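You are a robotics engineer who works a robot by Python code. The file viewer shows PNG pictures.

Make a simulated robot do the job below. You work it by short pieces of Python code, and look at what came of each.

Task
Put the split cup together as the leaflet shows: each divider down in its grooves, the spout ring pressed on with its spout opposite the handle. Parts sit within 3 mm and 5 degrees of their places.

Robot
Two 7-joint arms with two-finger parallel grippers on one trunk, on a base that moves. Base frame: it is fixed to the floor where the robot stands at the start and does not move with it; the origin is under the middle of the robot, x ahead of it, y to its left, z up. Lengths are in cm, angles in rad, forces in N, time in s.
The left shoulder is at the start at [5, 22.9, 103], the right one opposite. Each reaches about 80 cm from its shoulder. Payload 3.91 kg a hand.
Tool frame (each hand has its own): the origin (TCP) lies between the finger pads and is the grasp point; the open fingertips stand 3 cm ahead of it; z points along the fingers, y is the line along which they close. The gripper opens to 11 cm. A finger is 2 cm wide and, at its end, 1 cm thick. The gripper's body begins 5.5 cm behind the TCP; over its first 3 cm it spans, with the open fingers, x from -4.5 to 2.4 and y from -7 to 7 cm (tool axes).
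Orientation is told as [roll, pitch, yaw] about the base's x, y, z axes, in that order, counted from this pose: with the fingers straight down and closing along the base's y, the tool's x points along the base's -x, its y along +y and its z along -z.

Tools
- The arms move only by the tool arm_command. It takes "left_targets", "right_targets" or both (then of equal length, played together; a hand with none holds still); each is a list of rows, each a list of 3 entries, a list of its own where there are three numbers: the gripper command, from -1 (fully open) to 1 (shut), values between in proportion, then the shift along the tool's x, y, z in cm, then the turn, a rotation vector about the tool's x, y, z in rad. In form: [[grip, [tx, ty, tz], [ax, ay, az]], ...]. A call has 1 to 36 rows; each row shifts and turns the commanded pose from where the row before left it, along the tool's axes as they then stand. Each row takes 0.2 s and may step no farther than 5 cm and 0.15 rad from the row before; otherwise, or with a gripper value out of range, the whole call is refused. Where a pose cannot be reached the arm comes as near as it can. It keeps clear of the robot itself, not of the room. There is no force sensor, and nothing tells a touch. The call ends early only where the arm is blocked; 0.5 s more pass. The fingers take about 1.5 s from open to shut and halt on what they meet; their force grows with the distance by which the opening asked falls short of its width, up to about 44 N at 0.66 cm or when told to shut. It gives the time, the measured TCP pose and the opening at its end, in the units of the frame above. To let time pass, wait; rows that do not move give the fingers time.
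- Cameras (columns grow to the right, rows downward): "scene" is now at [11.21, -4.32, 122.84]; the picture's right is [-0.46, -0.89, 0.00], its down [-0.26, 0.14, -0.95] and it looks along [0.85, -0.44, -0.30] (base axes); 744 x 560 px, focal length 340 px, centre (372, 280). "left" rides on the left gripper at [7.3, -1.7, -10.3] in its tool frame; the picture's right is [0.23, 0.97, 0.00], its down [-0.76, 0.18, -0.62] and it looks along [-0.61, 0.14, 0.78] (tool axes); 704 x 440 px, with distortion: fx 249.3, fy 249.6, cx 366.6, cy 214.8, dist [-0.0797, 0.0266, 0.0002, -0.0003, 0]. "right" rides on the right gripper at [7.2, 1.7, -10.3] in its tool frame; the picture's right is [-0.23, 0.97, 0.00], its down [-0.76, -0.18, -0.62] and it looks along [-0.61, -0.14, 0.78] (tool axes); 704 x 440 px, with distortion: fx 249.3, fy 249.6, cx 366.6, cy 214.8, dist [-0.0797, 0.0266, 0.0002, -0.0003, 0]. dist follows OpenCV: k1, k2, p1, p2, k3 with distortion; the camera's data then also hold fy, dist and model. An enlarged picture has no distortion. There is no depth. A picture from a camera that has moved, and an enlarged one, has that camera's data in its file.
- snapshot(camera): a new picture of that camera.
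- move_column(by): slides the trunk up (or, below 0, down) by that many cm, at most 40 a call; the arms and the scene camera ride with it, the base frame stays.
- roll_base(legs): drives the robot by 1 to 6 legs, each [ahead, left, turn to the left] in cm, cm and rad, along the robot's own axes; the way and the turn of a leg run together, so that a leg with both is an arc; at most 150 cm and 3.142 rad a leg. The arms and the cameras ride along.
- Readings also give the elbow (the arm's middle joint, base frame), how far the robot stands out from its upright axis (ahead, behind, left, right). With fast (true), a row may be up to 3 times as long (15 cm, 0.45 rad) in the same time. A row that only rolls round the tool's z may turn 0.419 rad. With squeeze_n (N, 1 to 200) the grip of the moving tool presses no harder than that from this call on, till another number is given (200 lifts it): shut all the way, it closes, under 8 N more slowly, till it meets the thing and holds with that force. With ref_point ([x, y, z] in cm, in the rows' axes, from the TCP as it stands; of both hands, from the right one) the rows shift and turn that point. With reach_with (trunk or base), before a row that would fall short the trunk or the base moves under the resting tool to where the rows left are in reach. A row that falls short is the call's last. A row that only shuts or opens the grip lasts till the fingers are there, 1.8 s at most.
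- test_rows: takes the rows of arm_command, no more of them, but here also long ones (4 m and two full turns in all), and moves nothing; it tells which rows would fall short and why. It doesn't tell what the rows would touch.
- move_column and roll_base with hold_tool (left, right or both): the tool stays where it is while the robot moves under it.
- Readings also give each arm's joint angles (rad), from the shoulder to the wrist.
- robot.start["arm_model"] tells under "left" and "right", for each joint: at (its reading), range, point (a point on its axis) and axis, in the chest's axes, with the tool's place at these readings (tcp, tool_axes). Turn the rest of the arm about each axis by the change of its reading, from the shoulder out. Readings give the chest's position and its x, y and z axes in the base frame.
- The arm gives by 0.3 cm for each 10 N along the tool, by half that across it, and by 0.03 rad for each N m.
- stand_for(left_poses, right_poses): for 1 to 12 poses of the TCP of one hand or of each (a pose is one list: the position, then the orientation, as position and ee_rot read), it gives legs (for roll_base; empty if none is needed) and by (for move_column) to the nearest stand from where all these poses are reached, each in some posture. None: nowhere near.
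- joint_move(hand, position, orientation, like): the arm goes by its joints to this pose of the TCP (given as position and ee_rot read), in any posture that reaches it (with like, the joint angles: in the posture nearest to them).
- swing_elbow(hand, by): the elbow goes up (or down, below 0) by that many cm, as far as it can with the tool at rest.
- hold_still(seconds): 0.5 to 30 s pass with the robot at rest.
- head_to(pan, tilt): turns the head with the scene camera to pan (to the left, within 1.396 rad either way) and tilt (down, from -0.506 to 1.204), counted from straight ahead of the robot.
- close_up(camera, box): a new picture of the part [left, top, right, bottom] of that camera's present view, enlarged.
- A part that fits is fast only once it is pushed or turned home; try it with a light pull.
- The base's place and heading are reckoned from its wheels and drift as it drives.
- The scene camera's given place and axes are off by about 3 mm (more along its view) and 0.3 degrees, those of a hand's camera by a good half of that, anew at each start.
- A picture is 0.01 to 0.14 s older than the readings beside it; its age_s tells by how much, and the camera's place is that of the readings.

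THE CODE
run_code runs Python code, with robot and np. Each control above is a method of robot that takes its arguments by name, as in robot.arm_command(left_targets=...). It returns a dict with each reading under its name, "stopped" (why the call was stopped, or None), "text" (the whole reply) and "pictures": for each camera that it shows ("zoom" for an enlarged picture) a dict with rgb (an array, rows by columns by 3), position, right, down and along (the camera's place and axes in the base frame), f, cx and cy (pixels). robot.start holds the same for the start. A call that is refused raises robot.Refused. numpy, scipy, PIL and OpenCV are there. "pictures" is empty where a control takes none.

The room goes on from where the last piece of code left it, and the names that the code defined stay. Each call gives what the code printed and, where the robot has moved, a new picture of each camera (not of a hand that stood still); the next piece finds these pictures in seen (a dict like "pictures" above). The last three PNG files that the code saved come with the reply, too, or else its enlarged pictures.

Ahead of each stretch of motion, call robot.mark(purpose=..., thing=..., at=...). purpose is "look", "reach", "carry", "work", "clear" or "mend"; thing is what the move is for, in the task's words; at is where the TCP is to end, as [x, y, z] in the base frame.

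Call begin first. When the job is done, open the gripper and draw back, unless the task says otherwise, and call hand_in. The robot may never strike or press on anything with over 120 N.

Request:
begin()

```text
The code runs in /workdir/runs/start0.
t: 0.0
left_position: [41.01, -7.23, 113.77]
left_ee_rot: [0.0, 0.001, 0.002]
left_opening: 11.02
left_joint angles: [2.119, -0.106, -1.309, 0.984, -1.187, 2.011, -1.888]
left_elbow: [31.05, 17.93, 119.24]
right_position: [32.0, -35.77, 119.14]
right_ee_rot: [-0.002, 0.0, 0.0]
right_opening: 11.02
right_joint angles: [-0.035, 2.283, 0.632, 1.562, -0.773, 2.011, -2.71]
right_elbow: [7.38, -45.52, 124.39]
trunk travel left (down, up): [-25.0, 25.3]
robot x, y, heading: [0.16, -0.15, 0.003]
stands out: [45.5, 29.5, 29.5, 52.8]
chest position: [-0.0, 0.04, 103.03]
chest axes: [[1.0, 0.0, 0.0], [0.0, 1.0, 0.0], [0.0, 0.0, 1.0]]
head pan, tilt: [-0.482, 0.302]
at 0 s; pictures: scene, right, left
```

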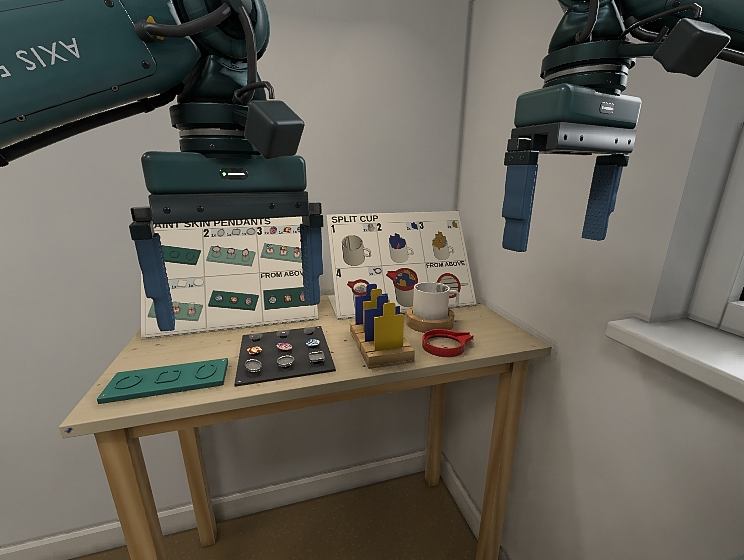

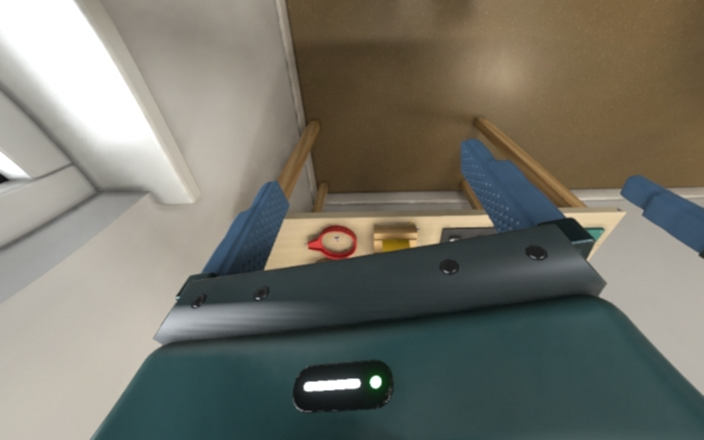

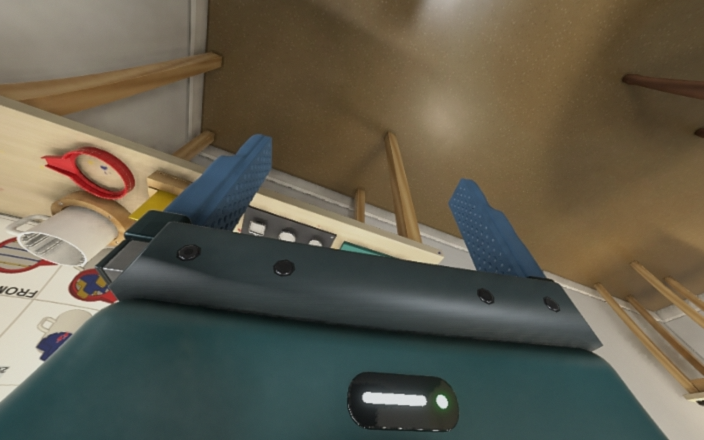

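```python
from PIL import Image
def save(p,name,scale=1):
    im=Image.fromarray(p['rgb'].astype(np.uint8))
    if scale!=1: im=im.resize((int(im.width*scale),int(im.height*scale)),Image.LANCZOS)
    im.save(name)
r=robot.close_up(camera='scene',box=[320,200,490,330]); Z1=r['pictures']['zoom']; print(r['text']); save(Z1,'z1.png')
r=robot.close_up(camera='scene',box=[335,265,490,380]); Z2=r['pictures']['zoom']; save(Z2,'z2.png')
print({k:v for k,v in Z2.items() if k!='rgb'}, Z2['rgb'].shape)
print(robot.start.keys())
print(robot.start['arm_model'])
```

```text
4.31 times; it has an f, cx and cy of its own
{'position': array([ 11.21,  -4.32, 122.84]), 'right': array([-0.4633, -0.8862,  0.    ]), 'down': array([-0.2637,  0.1379, -0.9547]), 'along': array([ 0.846 , -0.4423, -0.2976]), 'f': 1631.9, 'cx': 177.6, 'cy': 76.0, 'age_s': 0.111} (560, 744, 3)
dict_keys(['stopped', 'text', 't', 'left_position', 'left_ee_rot', 'left_opening', 'left_joint angles', 'left_elbow', 'right_position', 'right_ee_rot', 'right_opening', 'right_joint angles', 'right_elbow', 'trunk travel left (down, up)', 'robot x, y, heading', 'stands out', 'chest position', 'chest axes', 'head pan, tilt', 'pictures', 'arm_model'])
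{'left': {'at': [2.1197, -0.10734, -1.30987, 0.98367, -1.18595, 2.00992, -1.8888], 'range': [[-1.15192, 2.96706], [-0.40143, 2.56563], [-2.56563, 2.56563], [0.03491, 2.51327], [-2.86234, 2.86234], [-2.00713, 2.00713], [-3.00197, 3.00197]], 'point': [[5.0, 16.46, 0.0], [5.0, 22.9, 0.0], [12.89, 21.9, 4.82], [30.85, 17.66, 16.41], [35.24, 10.3, 21.18], [41.04, -7.23, 29.86], [41.04, -7.23, 24.36]], 'axis': [[0.0, -1.0, 0.0], [-0.5217, 0.0, 0.8531], [-0.8482, 0.1071, -0.5187], [0.4804, -0.2566, -0.8387], [-0.2844, 0.859, -0.4257], [0.9493, 0.3143, 0.0001], [-0.0003, 0.0005, 1.0]], 'slides': [False, False, False, False, False, False, False], 'tcp': [41.04, -7.24, 10.86], 'tool_axes': [[-1.0, -0.0017, -0.0003], [-0.0017, 1.0, -0.0005], [0.0003, -0.0005, -1.0]]}, 'right': {'at': [-0.03473, 2.28219, 0.63129, 1.56172, -0.77301, 2.00992, -2.71102], 'range': [[-1.15192, 2.96706], [-0.40143, 2.56563], [-2.56563, 2.56563], [0.03491, 2.51327], [-2.86234, 2.86234], [-2.00713, 2.00713], [-3.00197, 3.00197]], 'point': [[5.0, -16.46, 0.0], [5.0, -22.9, 0.0], [5.21, -29.94, 6.07], [7.35, -45.61, 21.07], [15.27, -43.5, 26.44], [32.05, -35.78, 35.1], [32.05, -35.78, 29.6]], 'axis': [[0.0, -1.0, 0.0], [-0.9994, 0.0, 0.0346], [0.0226, -0.7574, 0.6526], [-0.5686, 0.5271, 0.6315], [0.8224, 0.3785, 0.4246], [-0.4177, 0.9086, -0.0009], [-0.0002, -0.0011, -1.0]], 'slides': [False, False, False, False, False, False, False], 'tcp': [32.05, -35.8, 16.1], 'tool_axes': [[-1.0, -0.0004, 0.0002], [-0.0004, 1.0, -0.0011], [-0.0002, -0.0011, -1.0]]}}
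at 0 s; pictures: z1.png, z2.png
```

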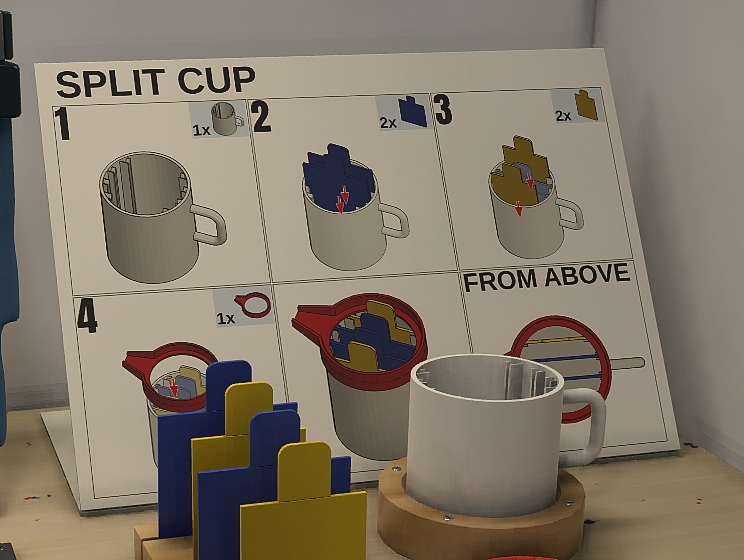

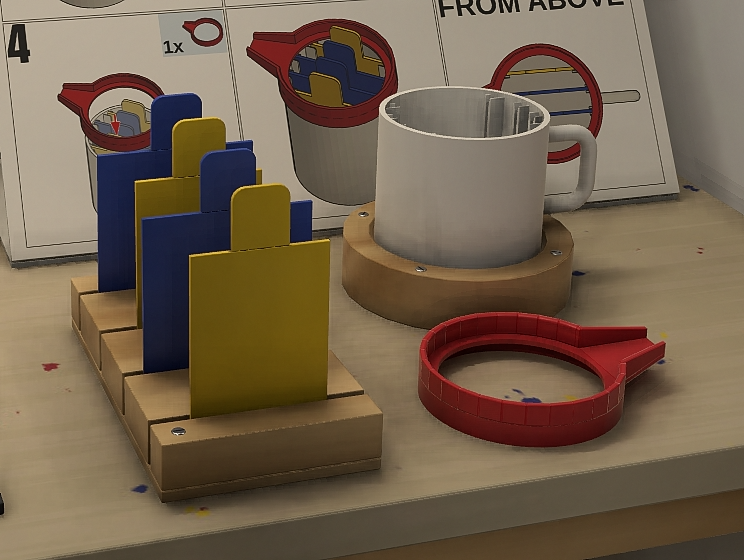

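```python
r=robot.close_up(camera='scene',box=[375,215,470,285]); Z3=r['pictures']['zoom']; save(Z3,'z3.png')
r=robot.close_up(camera='scene',box=[400,270,475,335]); Z4=r['pictures']['zoom']; save(Z4,'z4.png')
r=robot.close_up(camera='scene',box=[405,315,485,370]); Z5=r['pictures']['zoom']; save(Z5,'z5.png')
for Z in (Z3,Z4,Z5): print({k:v for k,v in Z.items() if k!='rgb'})
```

```text
{'position': array([ 11.21,  -4.32, 122.84]), 'right': array([-0.4633, -0.8862,  0.    ]), 'down': array([-0.2637,  0.1379, -0.9547]), 'along': array([ 0.846 , -0.4423, -0.2976]), 'f': 2662.7, 'cx': -23.5, 'cy': 514.9, 'age_s': 0.111}
{'position': array([ 11.21,  -4.32, 122.84]), 'right': array([-0.4633, -0.8862,  0.    ]), 'down': array([-0.2637,  0.1379, -0.9547]), 'along': array([ 0.846 , -0.4423, -0.2976]), 'f': 2929.1, 'cx': -192.3, 'cy': 86.2, 'age_s': 0.111}
{'position': array([ 11.21,  -4.32, 122.84]), 'right': array([-0.4633, -0.8862,  0.    ]), 'down': array([-0.2637,  0.1379, -0.9547]), 'along': array([ 0.846 , -0.4423, -0.2976]), 'f': 3161.9, 'cx': -306.9, 'cy': -301.2, 'age_s': 0.111}
at 0 s; pictures: z3.png, z4.png, z5.png
```

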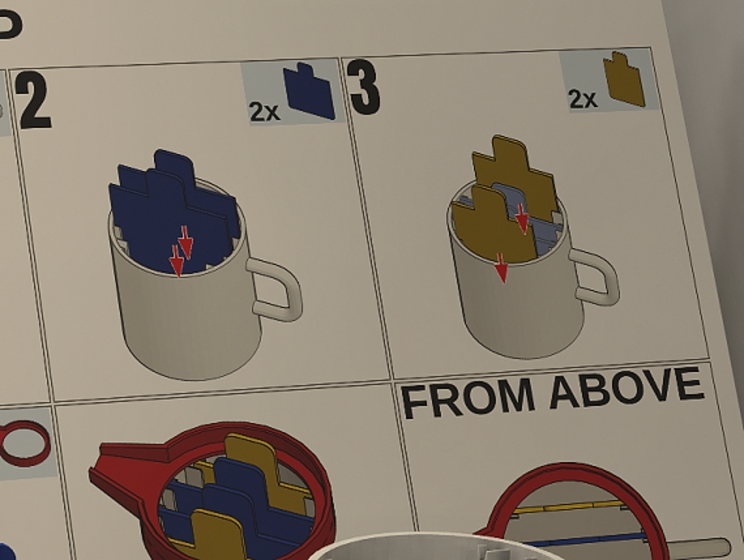

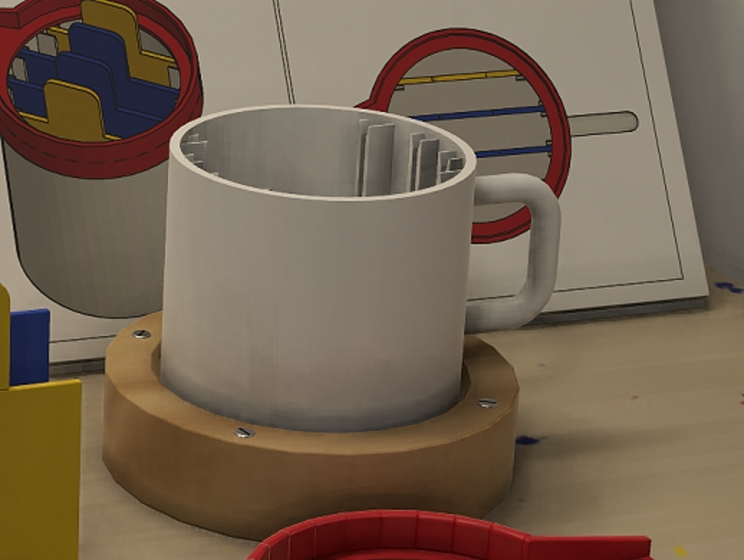

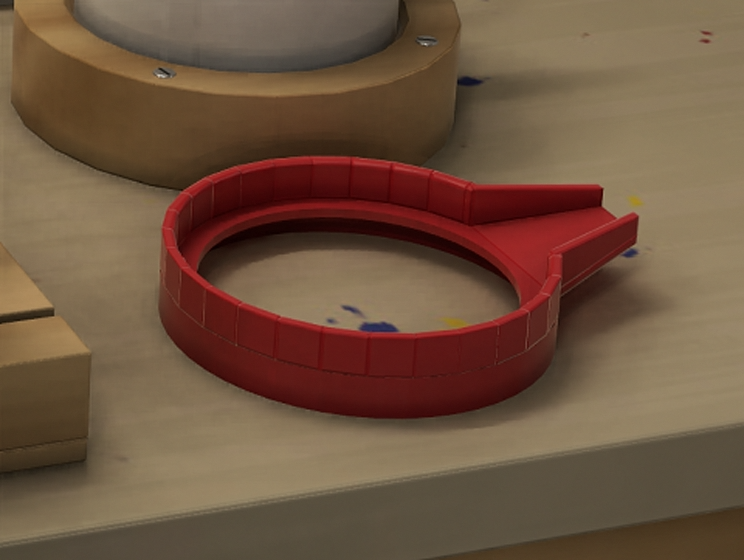

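```python
r=robot.close_up(camera='left',box=[0,130,180,290]); L1=r['pictures']['zoom']; save(L1,'l1.png')
r=robot.close_up(camera='right',box=[290,195,440,285]); R1=r['pictures']['zoom']; save(R1,'r1.png')
for Z in (L1,R1,*robot.start['pictures'].values()): print({k:v for k,v in Z.items() if k!='rgb'},Z['rgb'].shape)
```

```text
{'position': array([ 33.76,  -8.82, 124.25]), 'right': array([-2.285e-01,  9.735e-01, -6.000e-04]), 'down': array([0.7619, 0.1793, 0.6223]), 'along': array([ 0.606 ,  0.1417, -0.7828]), 'f': 648.3, 'cx': 1002.5, 'cy': 234.1, 'age_s': 0.124} (442, 704, 3)
{'position': array([ 24.75, -33.89, 129.5 ]), 'right': array([ 0.2283,  0.9736, -0.0013]), 'down': array([ 0.7626, -0.1779,  0.622 ]), 'along': array([ 0.6053, -0.143 , -0.783 ]), 'f': 1154.6, 'cx': 359.4, 'cy': 102.2, 'age_s': 0.115} (442, 704, 3)
{'position': array([ 11.21,  -4.32, 122.84]), 'right': array([-0.4633, -0.8862,  0.    ]), 'down': array([-0.2637,  0.1379, -0.9547]), 'along': array([ 0.846 , -0.4423, -0.2976]), 'f': 340.0, 'cx': 372.0, 'cy': 280.0, 'age_s': 0.111} (560, 744, 3)
{'position': array([ 24.75, -33.89, 129.5 ]), 'right': array([ 0.2283,  0.9736, -0.0013]), 'down': array([ 0.7626, -0.1779,  0.622 ]), 'along': array([ 0.6053, -0.143 , -0.783 ]), 'f': 249.3, 'cx': 366.6, 'cy': 214.8, 'fy': 249.6, 'dist': array([-0.0797,  0.0266,  0.0002, -0.0003,  0.    ]), 'model': 'radial', 'age_s': 0.115} (440, 704, 3)
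{'position': array([ 33.76,  -8.82, 124.25]), 'right': array([-2.285e-01,  9.735e-01, -6.000e-04]), 'down': array([0.7619, 0.1793, 0.6223]), 'along': array([ 0.606 ,  0.1417, -0.7828]), 'f': 249.3, 'cx': 366.6, 'cy': 214.8, 'fy': 249.6, 'dist': array([-0.0797,  0.0266,  0.0002, -0.0003,  0.    ]), 'model': 'radial', 'age_s': 0.124} (440, 704, 3)
at 0 s; pictures: l1.png, r1.png
```

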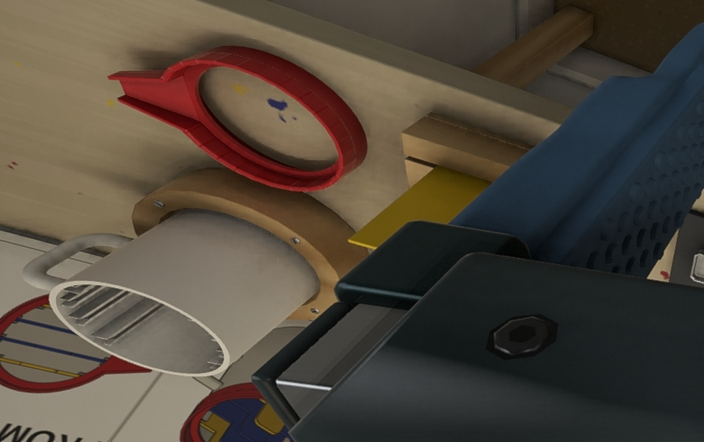

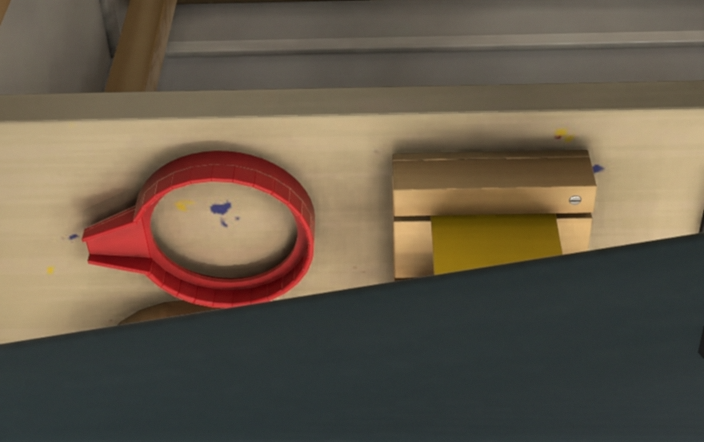

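```python
import cv2
from scipy.optimize import least_squares
from scipy.spatial.transform import Rotation as Rot
np.set_printoptions(precision=3,suppress=True,linewidth=160)
def ray(p,u,v):
    if 'dist' in p and p['dist'] is not None:
        K=np.array([[p['f'],0,p['cx']],[0,p.get('fy',p['f']),p['cy']],[0,0,1.]])
        x,y=cv2.undistortPoints(np.array([[[u,v]]],float),K,np.array(p['dist']))[0,0]
    else:
        x=(u-p['cx'])/p['f']; y=(v-p['cy'])/p['f']
    d=x*np.array(p['right'])+y*np.array(p['down'])+np.array(p['along'])
    return np.array(p['position'],float),d/np.linalg.norm(d)
def proj(p,P):
    P=np.atleast_2d(P)-np.array(p['position'])
    x=P@p['right'];y=P@p['down'];z=P@p['along']
    x=x/z;y=y/z
    if 'dist' in p and p['dist'] is not None:
        k1,k2,p1,p2,k3=p['dist'];r2=x*x+y*y;s=1+k1*r2+k2*r2*r2+k3*r2**3
        x,y=x*s+2*p1*x*y+p2*(r2+2*x*x),y*s+p1*(r2+2*y*y)+2*p2*x*y
    return np.c_[p['f']*x+p['cx'],p.get('fy',p['f'])*y+p['cy']]
def tri(*obs):
    A=np.zeros((3,3));b=np.zeros(3)
    for p,u,v in obs:
        o,d=ray(p,u,v);M=np.eye(3)-np.outer(d,d);A+=M;b+=M@o
    X=np.linalg.solve(A,b)
    res=[float(np.linalg.norm(np.cross(X-ray(p,u,v)[0],ray(p,u,v)[1]))) for p,u,v in obs]
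    return X,np.round(res,2)
def onz(p,u,v,z):
    o,d=ray(p,u,v);return o+d*(z-o[2])/d[2]
print('blob',tri((Z5,378,327),(L1,277,104),(R1,220,208)))
print('blob',tri((Z5,378,327),(R1,220,208)),tri((L1,277,104),(R1,220,208)))
print('screws',tri((Z4,487,403),(L1,159,204)),tri((Z4,245,433),(L1,296,241)),tri((Z4,141,334),(L1,315,310)))
print('rack screw',tri((Z2,178,431),(R1,575,200)))
print('yellow corner',tri((Z2,329,240),(L1,348,240)))
print('spout tips',tri((Z5,637,214),(L1,108,76),(R1,83,232)),tri((Z5,601,186),(L1,119,98),(R1,88,261)))
print('yellow bottom', tri((Z2,191,417),(R1,556,215)),tri((Z2,327,400),(R1,432,215),(L1,436,167)))
```

```text
blob (array([ 63.86 , -50.541,  85.756]), array([0.1 , 0.03, 0.08]))
blob (array([ 63.943, -50.578,  85.687]), array([0.09, 0.09])) (array([ 63.851, -50.601,  85.709]), array([0.02, 0.02]))
screws (array([ 71.741, -58.34 ,  88.718]), array([0.08, 0.08])) (array([ 73.413, -50.927,  88.603]), array([0.04, 0.04])) (array([ 80.49 , -52.122,  88.869]), array([0.05, 0.05]))
rack screw (array([ 65.023, -32.522,  88.29 ]), array([0.06, 0.06]))
yellow corner (array([ 64.666, -39.523,  95.777]), array([0.05, 0.05]))
spout tips (array([ 62.143, -56.978,  87.998]), array([0.16, 0.14, 0.26])) (array([ 63.989, -57.509,  87.877]), array([0.11, 0.06, 0.06]))
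yellow bottom (array([ 65.815, -33.556,  88.293]), array([0.06, 0.06])) (array([ 64.472, -39.558,  88.314]), array([0.06, 0.1 , 0.12]))
at 0 s; pictures: none, as the robot has not moved
```

```python
S0=robot.start['pictures']['scene'];R0=robot.start['pictures']['right'];L0=robot.start['pictures']['left']
zt=85.72
print('table FL,FR,BR',onz(S0,60,427,zt),onz(S0,551,348,zt),onz(S0,480,303,zt),onz(S0,137,333,zt))
print('R0 table corner',onz(R0,626,211,zt))
print('sill',tri((S0,607,335),(R0,198,201)),tri((S0,609,321),(R0,165,203)))
print('floor wall', onz(R0,281,10,0),onz(R0,303,120,0),onz(S0,441,470,0),onz(S0,478,545,0))
print('legs',onz(R0,314,122,0),onz(R0,480,119,0),onz(L0,218,60,0),onz(L0,391,132,0))
# cup rim fit
def fitcircle(obs,x0):
    def f(x):
        out=[]
        for p,pts in obs:
            for u,v in pts:
                P=onz(p,u,v,x[2]);out.append(np.hypot(P[0]-x[0],P[1]-x[1])-x[3])
        return out
    s=least_squares(f,x0);return s.x,np.abs(s.fun).max()
print(fitcircle([(Z4,[(169,146),(185,123),(240,108),(310,104),(380,111),(440,127),(476,160),(450,186),(400,198),(340,201),(280,197),(210,180)]),(L1,[(50,297),(62,283),(100,281),(150,294),(200,322),(229,356),(215,374),(180,373),(130,361),(80,334)])],[76,-55,95,4]))
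r=robot.close_up(camera='scene',box=[345,275,420,370]); Z6=r['pictures']['zoom']; save(Z6,'z6.png')
r=robot.close_up(camera='left',box=[0,200,130,280]); L2=r['pictures']['zoom']; save(L2,'l2.png')
print(Z6['rgb'].shape)
```

```text
table FL,FR,BR [71.676 18.178 85.72 ] [ 52.95  -71.281  85.72 ] [ 81.005 -77.546  85.72 ] [104.764  11.621  85.72 ]
R0 table corner [71.311 17.683 85.72 ]
sill (array([ 41.634, -68.67 ,  94.629]), array([0.28, 0.28])) (array([ 41.033, -71.274,  96.882]), array([1.56, 1.56]))
floor wall [ 11.445 -67.339   0.   ] [ 56.625 -75.253   0.   ] [100.574 -84.885   0.   ] [ 69.703 -76.383  -0.   ]
legs [ 58.974 -70.068   0.   ] [76.514 14.215  0.   ] [ 60.213 -69.898  -0.   ] [74.899 13.475  0.   ]
(array([ 76.509, -55.592,  95.432,   4.457]), np.float64(0.21566077729939437))
(560, 744, 3)
at 0 s; pictures: z6.png, l2.png
```

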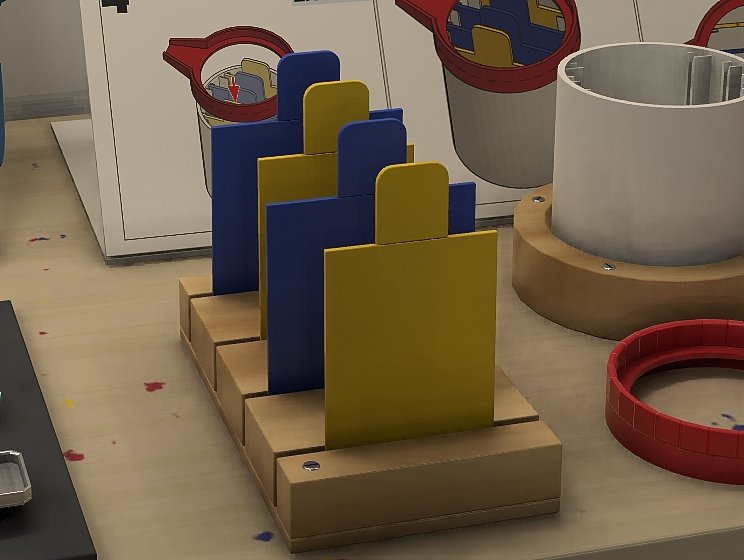

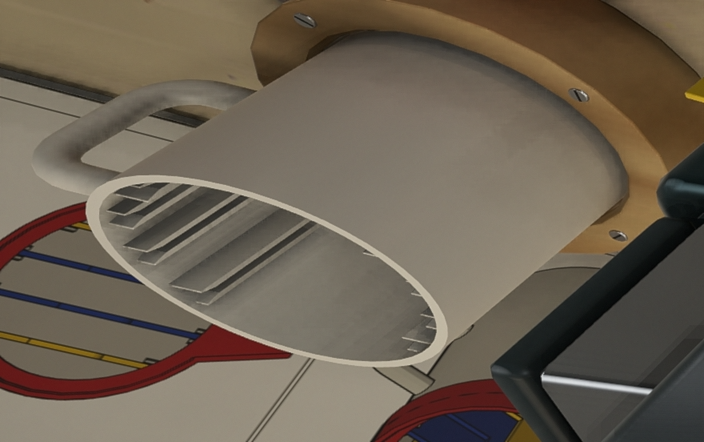

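```python
th=-0.206
U=np.array([np.cos(th),np.sin(th),0]);V=np.array([-np.sin(th),np.cos(th),0])
def uv(P): return np.array([P@U,P@V,P[2]])
def onplane(p,u,v,P0,n):
    o,d=ray(p,u,v);return o+d*((np.array(P0)-o)@n)/(d@n)
for nm,bot,pts in [('y1',(326,448),[(325,249),(497,231),(494,427),(377,244),(448,237),(412,163)]),('b1',(269,394),[(267,204),(476,183),(338,196),(372,120)]),('y2',(260,338),[(258,158),(414,145),(304,155),(336,82)]),('b2',(213,294),[(212,126),(402,109),(279,121),(309,52)])]:
    B=onz(Z6,*bot,88.3);print(nm,uv(B),[uv(onplane(Z6,*q,B,U)) for q in pts])
for q in [(290,486),(561,442),(178,279)]: print(uv(onz(Z6,*q,88.3)))
print('cup',uv(np.array([76.5,-55.6,95.4])))
print(tri((Z4,559,225),(L2,36,160)))
print('ring top',fitcircle([(Z5,[(161,238),(185,185),(260,162),(350,157),(430,169),(562,262),(545,307),(480,333),(370,342),(280,325),(205,295)]),(R1,[(150,200),(200,182),(260,185),(314,240),(290,288),(230,309),(170,295)])],[64,-50,88,4.5]))
help(robot.stand_for); help(robot.test_rows); help(robot.arm_command); help(robot.joint_move)
```

```text
y1 [ 71.394 -19.354  88.3  ] [array([ 71.394, -19.301,  95.791]), array([ 71.394, -25.457,  95.731]), array([ 71.394, -25.566,  88.194]), array([ 71.394, -21.131,  95.757]), array([ 71.394, -23.674,  95.716]), array([ 71.394, -22.333,  98.559])]
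b1 [ 75.778 -18.459  88.3  ] [array([ 75.778, -18.433,  95.785]), array([ 75.778, -26.312,  95.73 ]), array([ 75.778, -21.059,  95.8  ]), array([ 75.778, -22.308,  98.567])]
y2 [ 80.33  -19.291  88.3  ] [array([ 80.33 , -19.27 ,  95.761]), array([ 80.33 , -25.464,  95.649]), array([ 80.33 , -21.069,  95.694]), array([ 80.33 , -22.323,  98.5  ])]
b2 [ 84.751 -18.454  88.3  ] [array([ 84.751, -18.521,  95.562]), array([ 84.751, -26.443,  95.509]), array([ 84.751, -21.268,  95.502]), array([ 84.751, -22.515,  98.291])]
[ 69.266 -17.48   88.3  ]
[ 69.567 -27.359  88.3  ]
[ 86.574 -17.394  88.3  ]
cup [ 86.255 -38.777  95.4  ]
(array([ 77.053, -65.701,  91.584]), array([0.43, 0.43]))
ring top (array([ 64.928, -50.595,  87.515,   4.791]), np.float64(0.2603878757358773))
Help on function call in module __main__:

call(**given)

Help on function call in module __main__:

call(**given)

Help on function call in module __main__:

call(**given)

Help on function call in module __main__:

call(**given)
at 0 s; pictures: none, as the robot has not moved
```

```python
AM=robot.start['arm_model']
def fk(hand,q):
    m=AM[hand];R=np.eye(3);t=np.zeros(3);pts=[]
    for i in range(7):
        a=np.array(m['axis'][i]);a=a/np.linalg.norm(a);p=np.array(m['point'][i])
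        pts.append(R@p+t)
        Ri=Rot.from_rotvec(a*(q[i]-m['at'][i])).as_matrix()
        t=R@(p-Ri@p)+t;R=R@Ri
    return R@np.array(m['tcp'])+t,R@np.array(m['tool_axes']).T,pts
R_DOWN=np.diag([-1.,1,-1])
def Rt(rpy): return Rot.from_euler('xyz',rpy).as_matrix()@R_DOWN
def ik(hand,P,R,q0,n=30):
    q=np.array(q0,float);lo,hi=np.array(AM[hand]['range']).T
    P0,Ra,_=fk(hand,q);dr=Rot.from_matrix(R@Ra.T).as_rotvec()
    for s in np.linspace(0,1,n)[1:]:
        Ps=P0+(P-P0)*s;Rs=Rot.from_rotvec(dr*s).as_matrix()@Ra;qp=q.copy()
        def f(x):
            p,r,_=fk(hand,x);return np.r_[p-Ps,30*Rot.from_matrix(r@Rs.T).as_rotvec(),0.5*(x-qp)]
        q=least_squares(f,np.clip(q,lo+1e-3,hi-1e-3),bounds=(lo,hi)).x
    p,r,pts=fk(hand,q);return q,np.linalg.norm(p-P),pts[3]
for up in (15,22):
  for ru in (32,):
    q=AM['right']['at'];print(up,ru)
    for nm,P,yaw in [('b1',(75.8,-22.4,99.5),-1.57),('b1up',(75.8,-22.4,110),-1.57),('cupup',(86.3,-38.8,110),-1.3),('cup',(86.3,-38.8,99.5),-1.3),('ring',(73.9,-36.2,89.3),-1.57),('ringup',(80,-37,104),-3),('ringon',(86.3,-38.8,98),-4.45)]:
        q,e,el=ik('right',np.array(P)-[ru,0,103+up],Rt([0,0,yaw]),q,12);print(nm,q,round(e,2),el+[ru,0,103+up])
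def W(u,v,z): return u*U+v*V+np.array([0,0,z])
print(robot.stand_for(right_poses=[[*W(75.8,-22.4,99.5),0,0,-1.78],[*W(86.3,-38.8,110),0,0,-1.5],[*W(73.9,-36.2,89.3),0,0,-1.78],[*W(86.3,-38.8,98),0,0,1.6]])['text'])
```

```text
15 32
b1 [-0.796  2.566  0.53   1.897 -1.024  0.94  -0.777] 0.0 [ 57.182 -38.934 135.344]
b1up [-0.604  2.531  0.617  1.832 -0.87   1.205 -0.865] 0.0 [ 53.156 -39.719 138.526]
cupup [-0.868  2.435  0.625  1.177 -0.922  1.414 -1.676] 0.0 [ 56.629 -42.13  132.496]
cup [-1.036  2.409  0.595  1.25  -0.97   1.186 -1.641] 0.0 [ 58.313 -42.808 128.706]
ring [-0.924  2.262  0.313  1.828 -1.268  0.804 -1.006] 0.0 [ 54.303 -46.386 128.687]
ringup [-0.655  2.465  0.249  1.592 -0.804  1.068  0.095] 0.0 [ 53.46  -41.928 136.227]
ringon [-0.972  2.566  0.29   1.25  -0.669  1.025  1.374] 0.0 [ 59.822 -39.304 131.238]
22 32
b1 [-0.99   2.566  0.543  1.874 -1.195  0.832 -0.678] 0.01 [ 60.148 -38.916 138.148]
b1up [-0.764  2.5    0.625  1.889 -1.031  1.077 -0.771] 0.0 [ 55.848 -40.513 142.313]
cupup [-0.995  2.387  0.66   1.241 -1.004  1.285 -1.63 ] 0.0 [ 57.512 -43.245 136.426]
cup [-1.152  2.467  0.496  1.226 -0.893  1.007 -1.677] 0.01 [ 60.376 -41.523 133.481]
ring [-1.109  2.46   0.182  1.729 -1.121  0.508 -1.061] 0.0 [ 59.638 -42.141 134.083]
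ringup [-0.786  2.566  0.124  1.603 -0.688  0.832  0.024] 0.0 [ 56.9   -39.576 142.062]
ringon [-1.139  2.566  0.319  1.212 -0.691  0.905  1.378] 0.0 [ 61.718 -39.258 134.308]
legs: [[30.0, -15.0, 0.0]]
by: 10.0
at 0 s; pictures: scene
```

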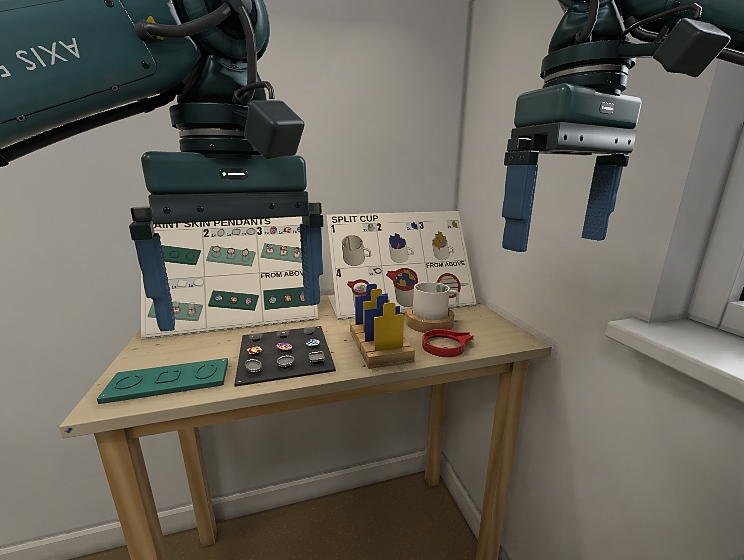

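```python
robot.mark(purpose='reach',thing='blue divider',at=[60,-43.8,134])
r=robot.roll_base(legs=[[28,-8,0]]);print(r['stopped'])
r=robot.move_column(by=15);print(r['stopped'])
r=robot.head_to(pan=-0.78,tilt=0.68);print(r['text'])
```

```text
None
None
t: 5.9
left_position: [69.04, -15.09, 128.76]
left_ee_rot: [0.0, 0.001, 0.004]
left_opening: 11.02
left_joint angles: [2.121, -0.108, -1.309, 0.981, -1.185, 2.011, -1.89]
left_elbow: [58.72, 9.76, 134.22]
right_position: [60.03, -43.67, 134.03]
right_ee_rot: [-0.002, 0.0, 0.002]
right_opening: 11.02
right_joint angles: [-0.035, 2.283, 0.632, 1.559, -0.771, 2.012, -2.712]
right_elbow: [35.21, -53.5, 138.97]
trunk travel left (down, up): [-40.0, 10.3]
robot x, y, heading: [28.29, -7.94, 0.001]
stands out: [45.5, 29.5, 29.5, 52.8]
chest position: [27.86, -7.88, 117.81]
chest axes: [[1.0, 0.0013, 0.0], [-0.0013, 1.0, 0.0], [0.0, 0.0, 1.0]]
head pan, tilt: [-0.78, 0.681]
at 6 s; pictures: scene, right, left
```

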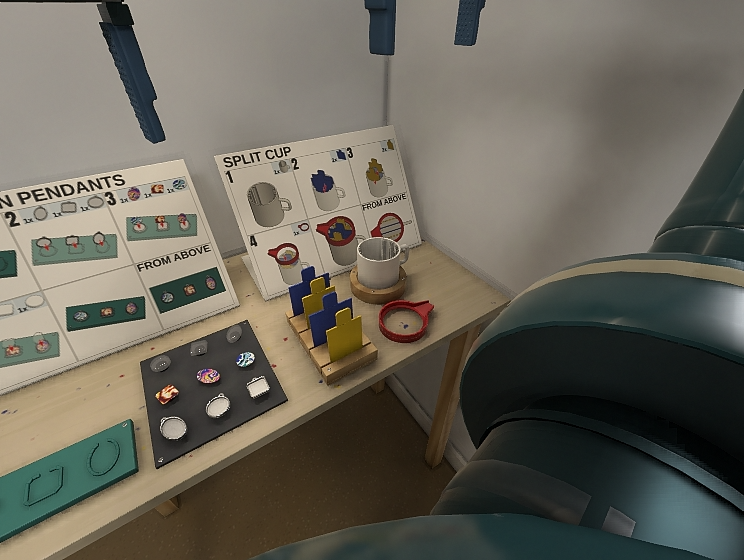

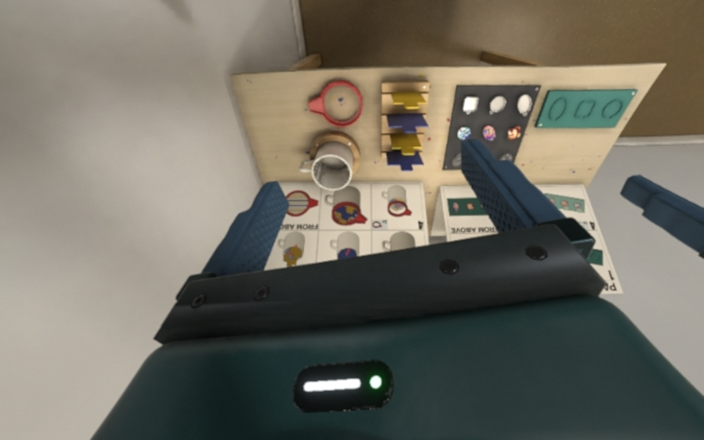

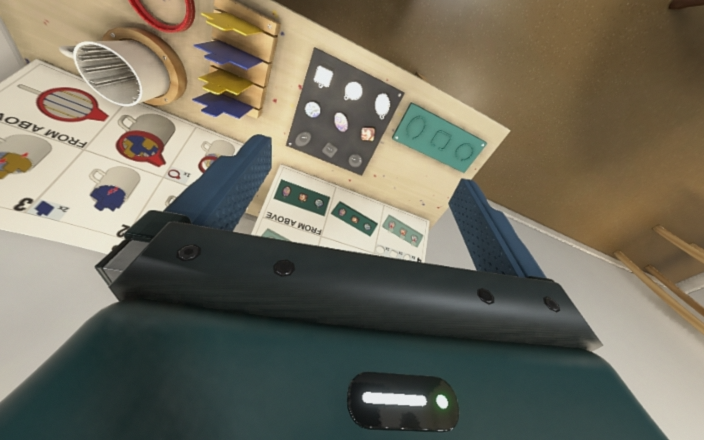

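```python
A=dict(seen)
def cu(cam,box,name=None):
    p=robot.close_up(camera=cam,box=box)['pictures']['zoom']
    if name: save(p,name)
    return p
CS=cu('scene',[345,228,425,288],'cs.png')
CR=cu('right',[295,135,375,195],'cr.png')
CL=cu('left',[55,25,185,115],'cl.png')
for Z in (CS,CR,CL): print({k:v for k,v in Z.items() if k!='rgb'},Z['rgb'].shape)
```

```text
{'position': array([ 36.98, -13.9 , 134.3 ]), 'right': array([-0.702, -0.712,  0.   ]), 'down': array([-0.448,  0.442, -0.777]), 'along': array([ 0.553, -0.545, -0.63 ]), 'f': 3161.9, 'cx': 251.1, 'cy': 484.6, 'age_s': 0.122} (560, 744, 3)
{'position': array([ 52.74, -41.9 , 144.37]), 'right': array([ 0.226,  0.974, -0.003]), 'down': array([ 0.762, -0.175,  0.624]), 'along': array([ 0.607, -0.143, -0.782]), 'f': 1802.7, 'cx': 583.8, 'cy': 584.7, 'age_s': 0.126} (442, 704, 3)
{'position': array([ 61.72, -16.76, 139.1 ]), 'right': array([-0.23 ,  0.973, -0.001]), 'down': array([0.761, 0.18 , 0.623]), 'along': array([ 0.607,  0.143, -0.782]), 'f': 1136.1, 'cx': 1535.2, 'cy': 917.0, 'age_s': 0.102} (442, 704, 3)
at 6 s; pictures: cs.png, cr.png, cl.png
```

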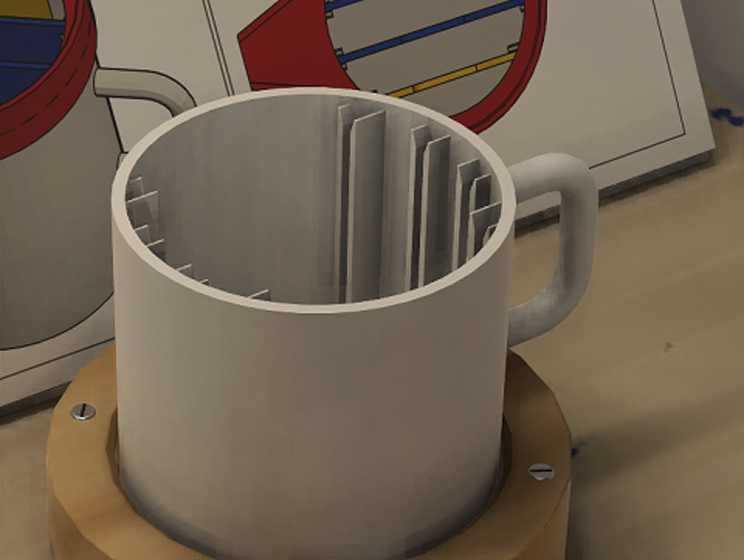

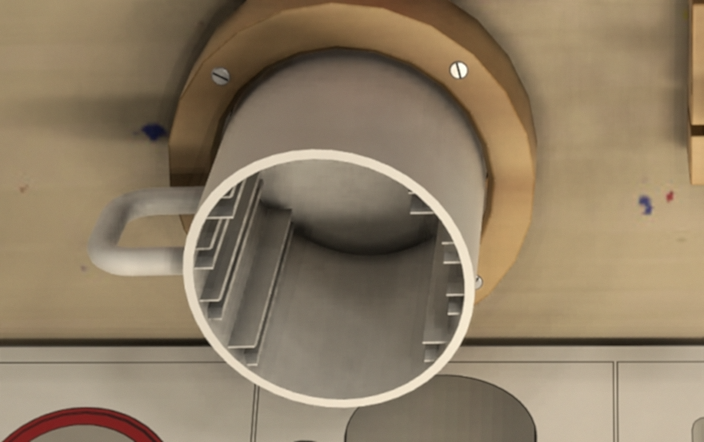

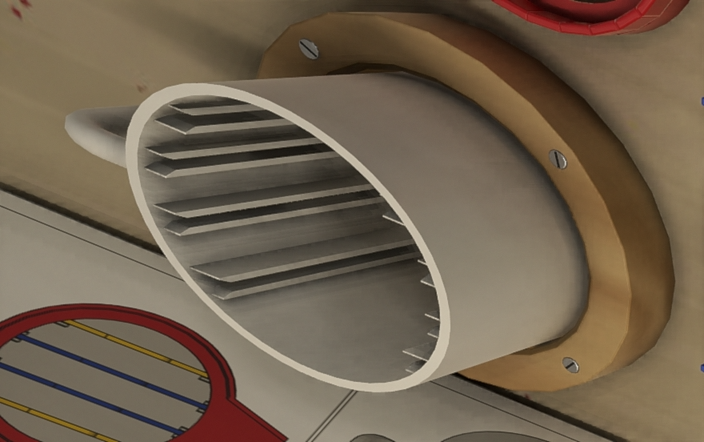

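```python
rR=[(245,362),(256,346),(221,319),(221,301),(213,267),(214,250),(232,217),(233,197)]
lR=[(425,362),(423,343),(448,313),(446,295),(444,261),(442,244),(410,212),(408,193)]
rS=[(338,109),(356,120),(411,130),(429,143),(458,166),(477,179),(470,213),(489,228)]
lS=[(140,178),(157,191),(147,225),(163,240),(191,264),(208,279),(269,290)]
rL=[(226,299),(218,281),(182,235),(177,217),(164,177),(162,158),(186,134),(183,115)]
for i in range(8): print('r',i,*tri((CR,*rR[i]),(CS,*rS[i]),(CL,*rL[i])))
for i in range(7): print('l',i,*tri((CR,*lR[i]),(CS,*lS[i])))
print(tri((CS,541,472),(CR,220,76),(CL,309,49)),tri((CS,83,411),(CL,571,365)),tri((CR,459,70),(CL,558,159)))
from scipy.ndimage import map_coordinates,gaussian_filter
def edgefit(p,c,z,R,sign,angs=None,w=0.14,chan=None):
    g=p['rgb'].astype(float);g=g.mean(2) if chan is None else chan(g);g=gaussian_filter(g,0.7);out=[]
    for a in (np.linspace(0,2*np.pi,120,endpoint=False) if angs is None else angs):
        rr=np.linspace(R-w,R+w,57);P=np.c_[c[0]+rr*np.cos(a),c[1]+rr*np.sin(a),np.full(57,z)]
        px=proj(p,P)
        if px.min()<1 or px[:,0].max()>g.shape[1]-2 or px[:,1].max()>g.shape[0]-2: continue
        val=map_coordinates(g,[px[:,1],px[:,0]],order=1);d=np.gradient(val)*sign;k=d.argmax()
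        if 2<k<54 and d[k]>0.8: out.append(px[k])
    return np.array(out)
def circ_on_z(p,pts,z):
    P=np.array([onz(p,*q,z) for q in pts])
    s=least_squares(lambda x:np.hypot(P[:,0]-x[0],P[:,1]-x[1])-x[2],[*P[:,:2].mean(0),4],loss='soft_l1',f_scale=0.01)
    return s.x,np.median(np.abs(s.fun))
init={'S':(CS,[(125,200),(200,115),(310,96),(420,113),(502,200),(440,280),(320,305),(200,282)]),'R':(CR,[(195,270),(240,185),(320,160),(410,192),(464,285),(420,372),(340,397),(245,365)]),'L':(CL,[(138,150),(190,96),(300,135),(400,225),(439,320),(385,381),(290,350),(190,260)])}
for z in (95.2,95.5):
  for k,(p,pts) in init.items():
    x,_=circ_on_z(p,pts,z)
    for it in range(2):
        e=edgefit(p,x,z,x[2],1);x,res=circ_on_z(p,e,z)
    e2=edgefit(p,x,z,x[2]+0.28,-1);x2,res2=circ_on_z(p,e2,z)
    print(z,k,x,round(res,3),len(e),x2,round(res2,3),len(e2))
```

```text
r 0 [ 79.908 -59.333  94.857] [0.13 0.2  0.11]
r 1 [ 79.064 -58.774  95.315] [0.08 0.08 0.08]
r 2 [ 77.922 -59.482  95.209] [0.1  0.08 0.11]
r 3 [ 77.291 -59.299  95.257] [0.1  0.07 0.07]
r 4 [ 76.119 -59.084  95.299] [0.08 0.1  0.11]
r 5 [ 75.511 -58.89   95.328] [0.14 0.09 0.07]
r 6 [ 74.685 -57.934  95.236] [0.09 0.09 0.11]
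r 7 [ 74.066 -57.739  95.251] [0.09 0.07 0.07]
l 0 [ 81.052 -53.822  95.014] [0.03 0.03]
l 1 [ 80.332 -53.672  95.077] [0.03 0.03]
l 2 [ 79.481 -52.596  95.085] [0.01 0.01]
l 3 [ 78.874 -52.496  95.035] [0.01 0.01]
l 4 [ 77.681 -52.211  95.131] [0. 0.]
l 5 [ 77.117 -52.138  95.067] [0.03 0.03]
l 6 [ 75.879 -52.771  95.084] [0.02 0.02]
(array([ 72.831, -58.771,  88.532]), array([0.09, 0.11, 0.13])) (array([ 81.784, -52.546,  88.719]), array([0.03, 0.03])) (array([ 74.338, -51.182,  88.614]), array([0.12, 0.12]))
95.2 S [ 77.649 -55.925   4.172] 0.006 120 [ 77.65  -55.926   4.475] 0.006 120
95.2 R [ 77.631 -55.87    4.166] 0.005 120 [ 77.631 -55.869   4.477] 0.006 120
95.2 L [ 77.517 -55.819   3.999] 0.038 76 [ 77.51  -55.862   4.338] 0.03 51
95.5 S [ 77.337 -55.602   4.141] 0.005 120 [ 77.338 -55.603   4.441] 0.006 120
95.5 R [ 77.479 -55.785   4.141] 0.005 120 [ 77.48  -55.784   4.45 ] 0.005 120
95.5 L [ 77.396 -55.52    3.949] 0.043 76 [ 77.433 -55.537   4.254] 0.039 54
at 6 s; pictures: none, as the robot has not moved
```

```python
DS=cu('scene',[270,258,400,388],'ds.png')
DR=cu('right',[355,78,465,176],'dr.png')
DL=cu('left',[170,0,310,128],'dl.png')
GS=cu('scene',[365,290,445,350]);GR=cu('right',[295,72,385,132]);save(GS,'/tmp/gs.png');save(GR,'/tmp/gr.png')
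```

```text
at 6 s; pictures: dl.png, gs.png, gr.png
```

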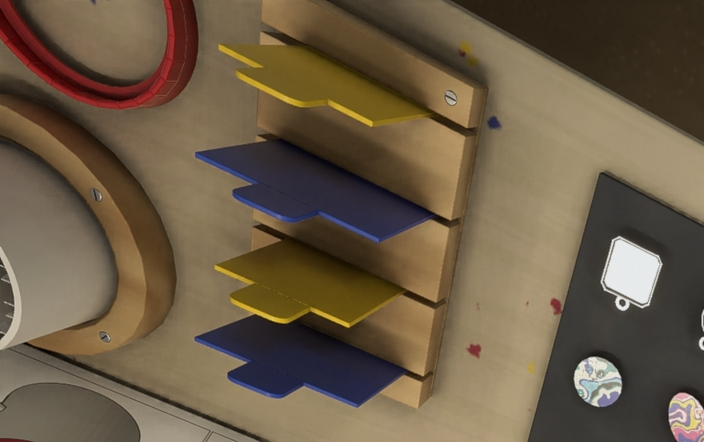

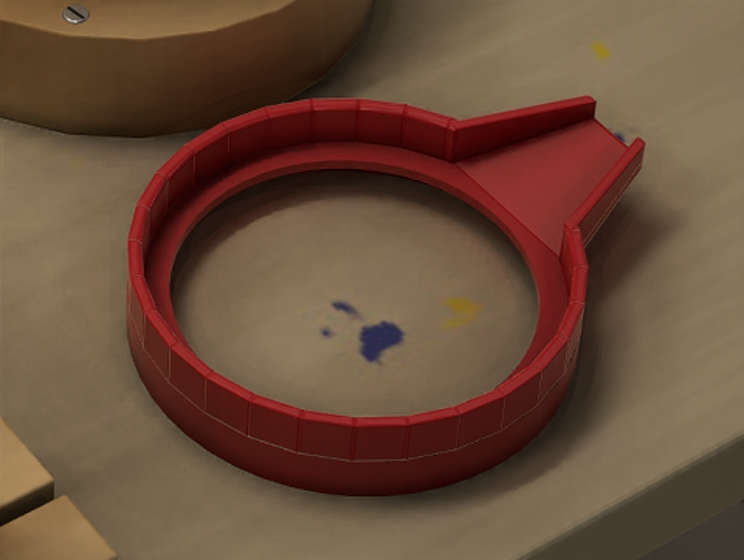

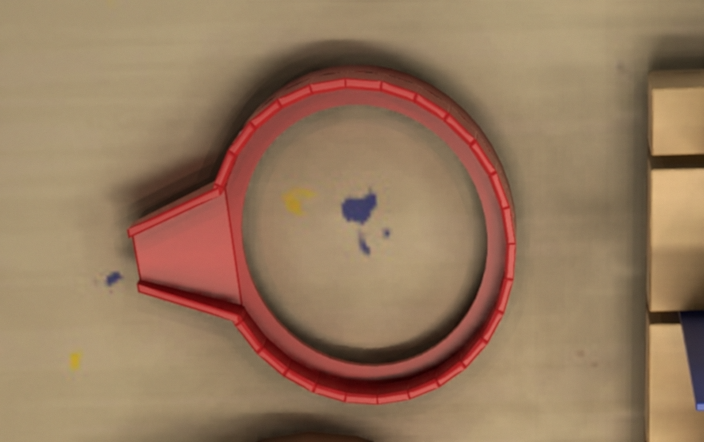

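View /tmp/gs.png

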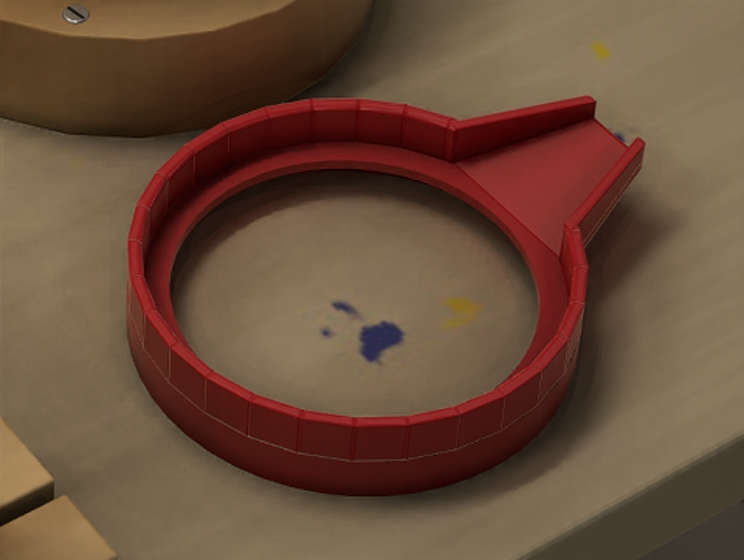

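View /tmp/gr.png

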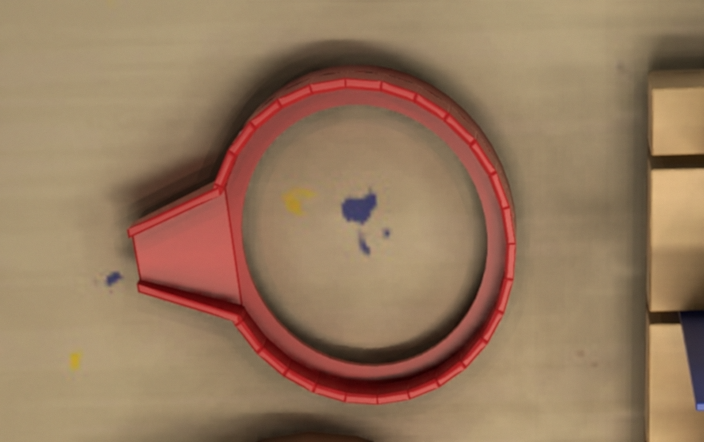

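```python
save(DS,'ds.png');save(DR,'dr.png')
```

```text
at 6 s; pictures: ds.png, dr.png
```

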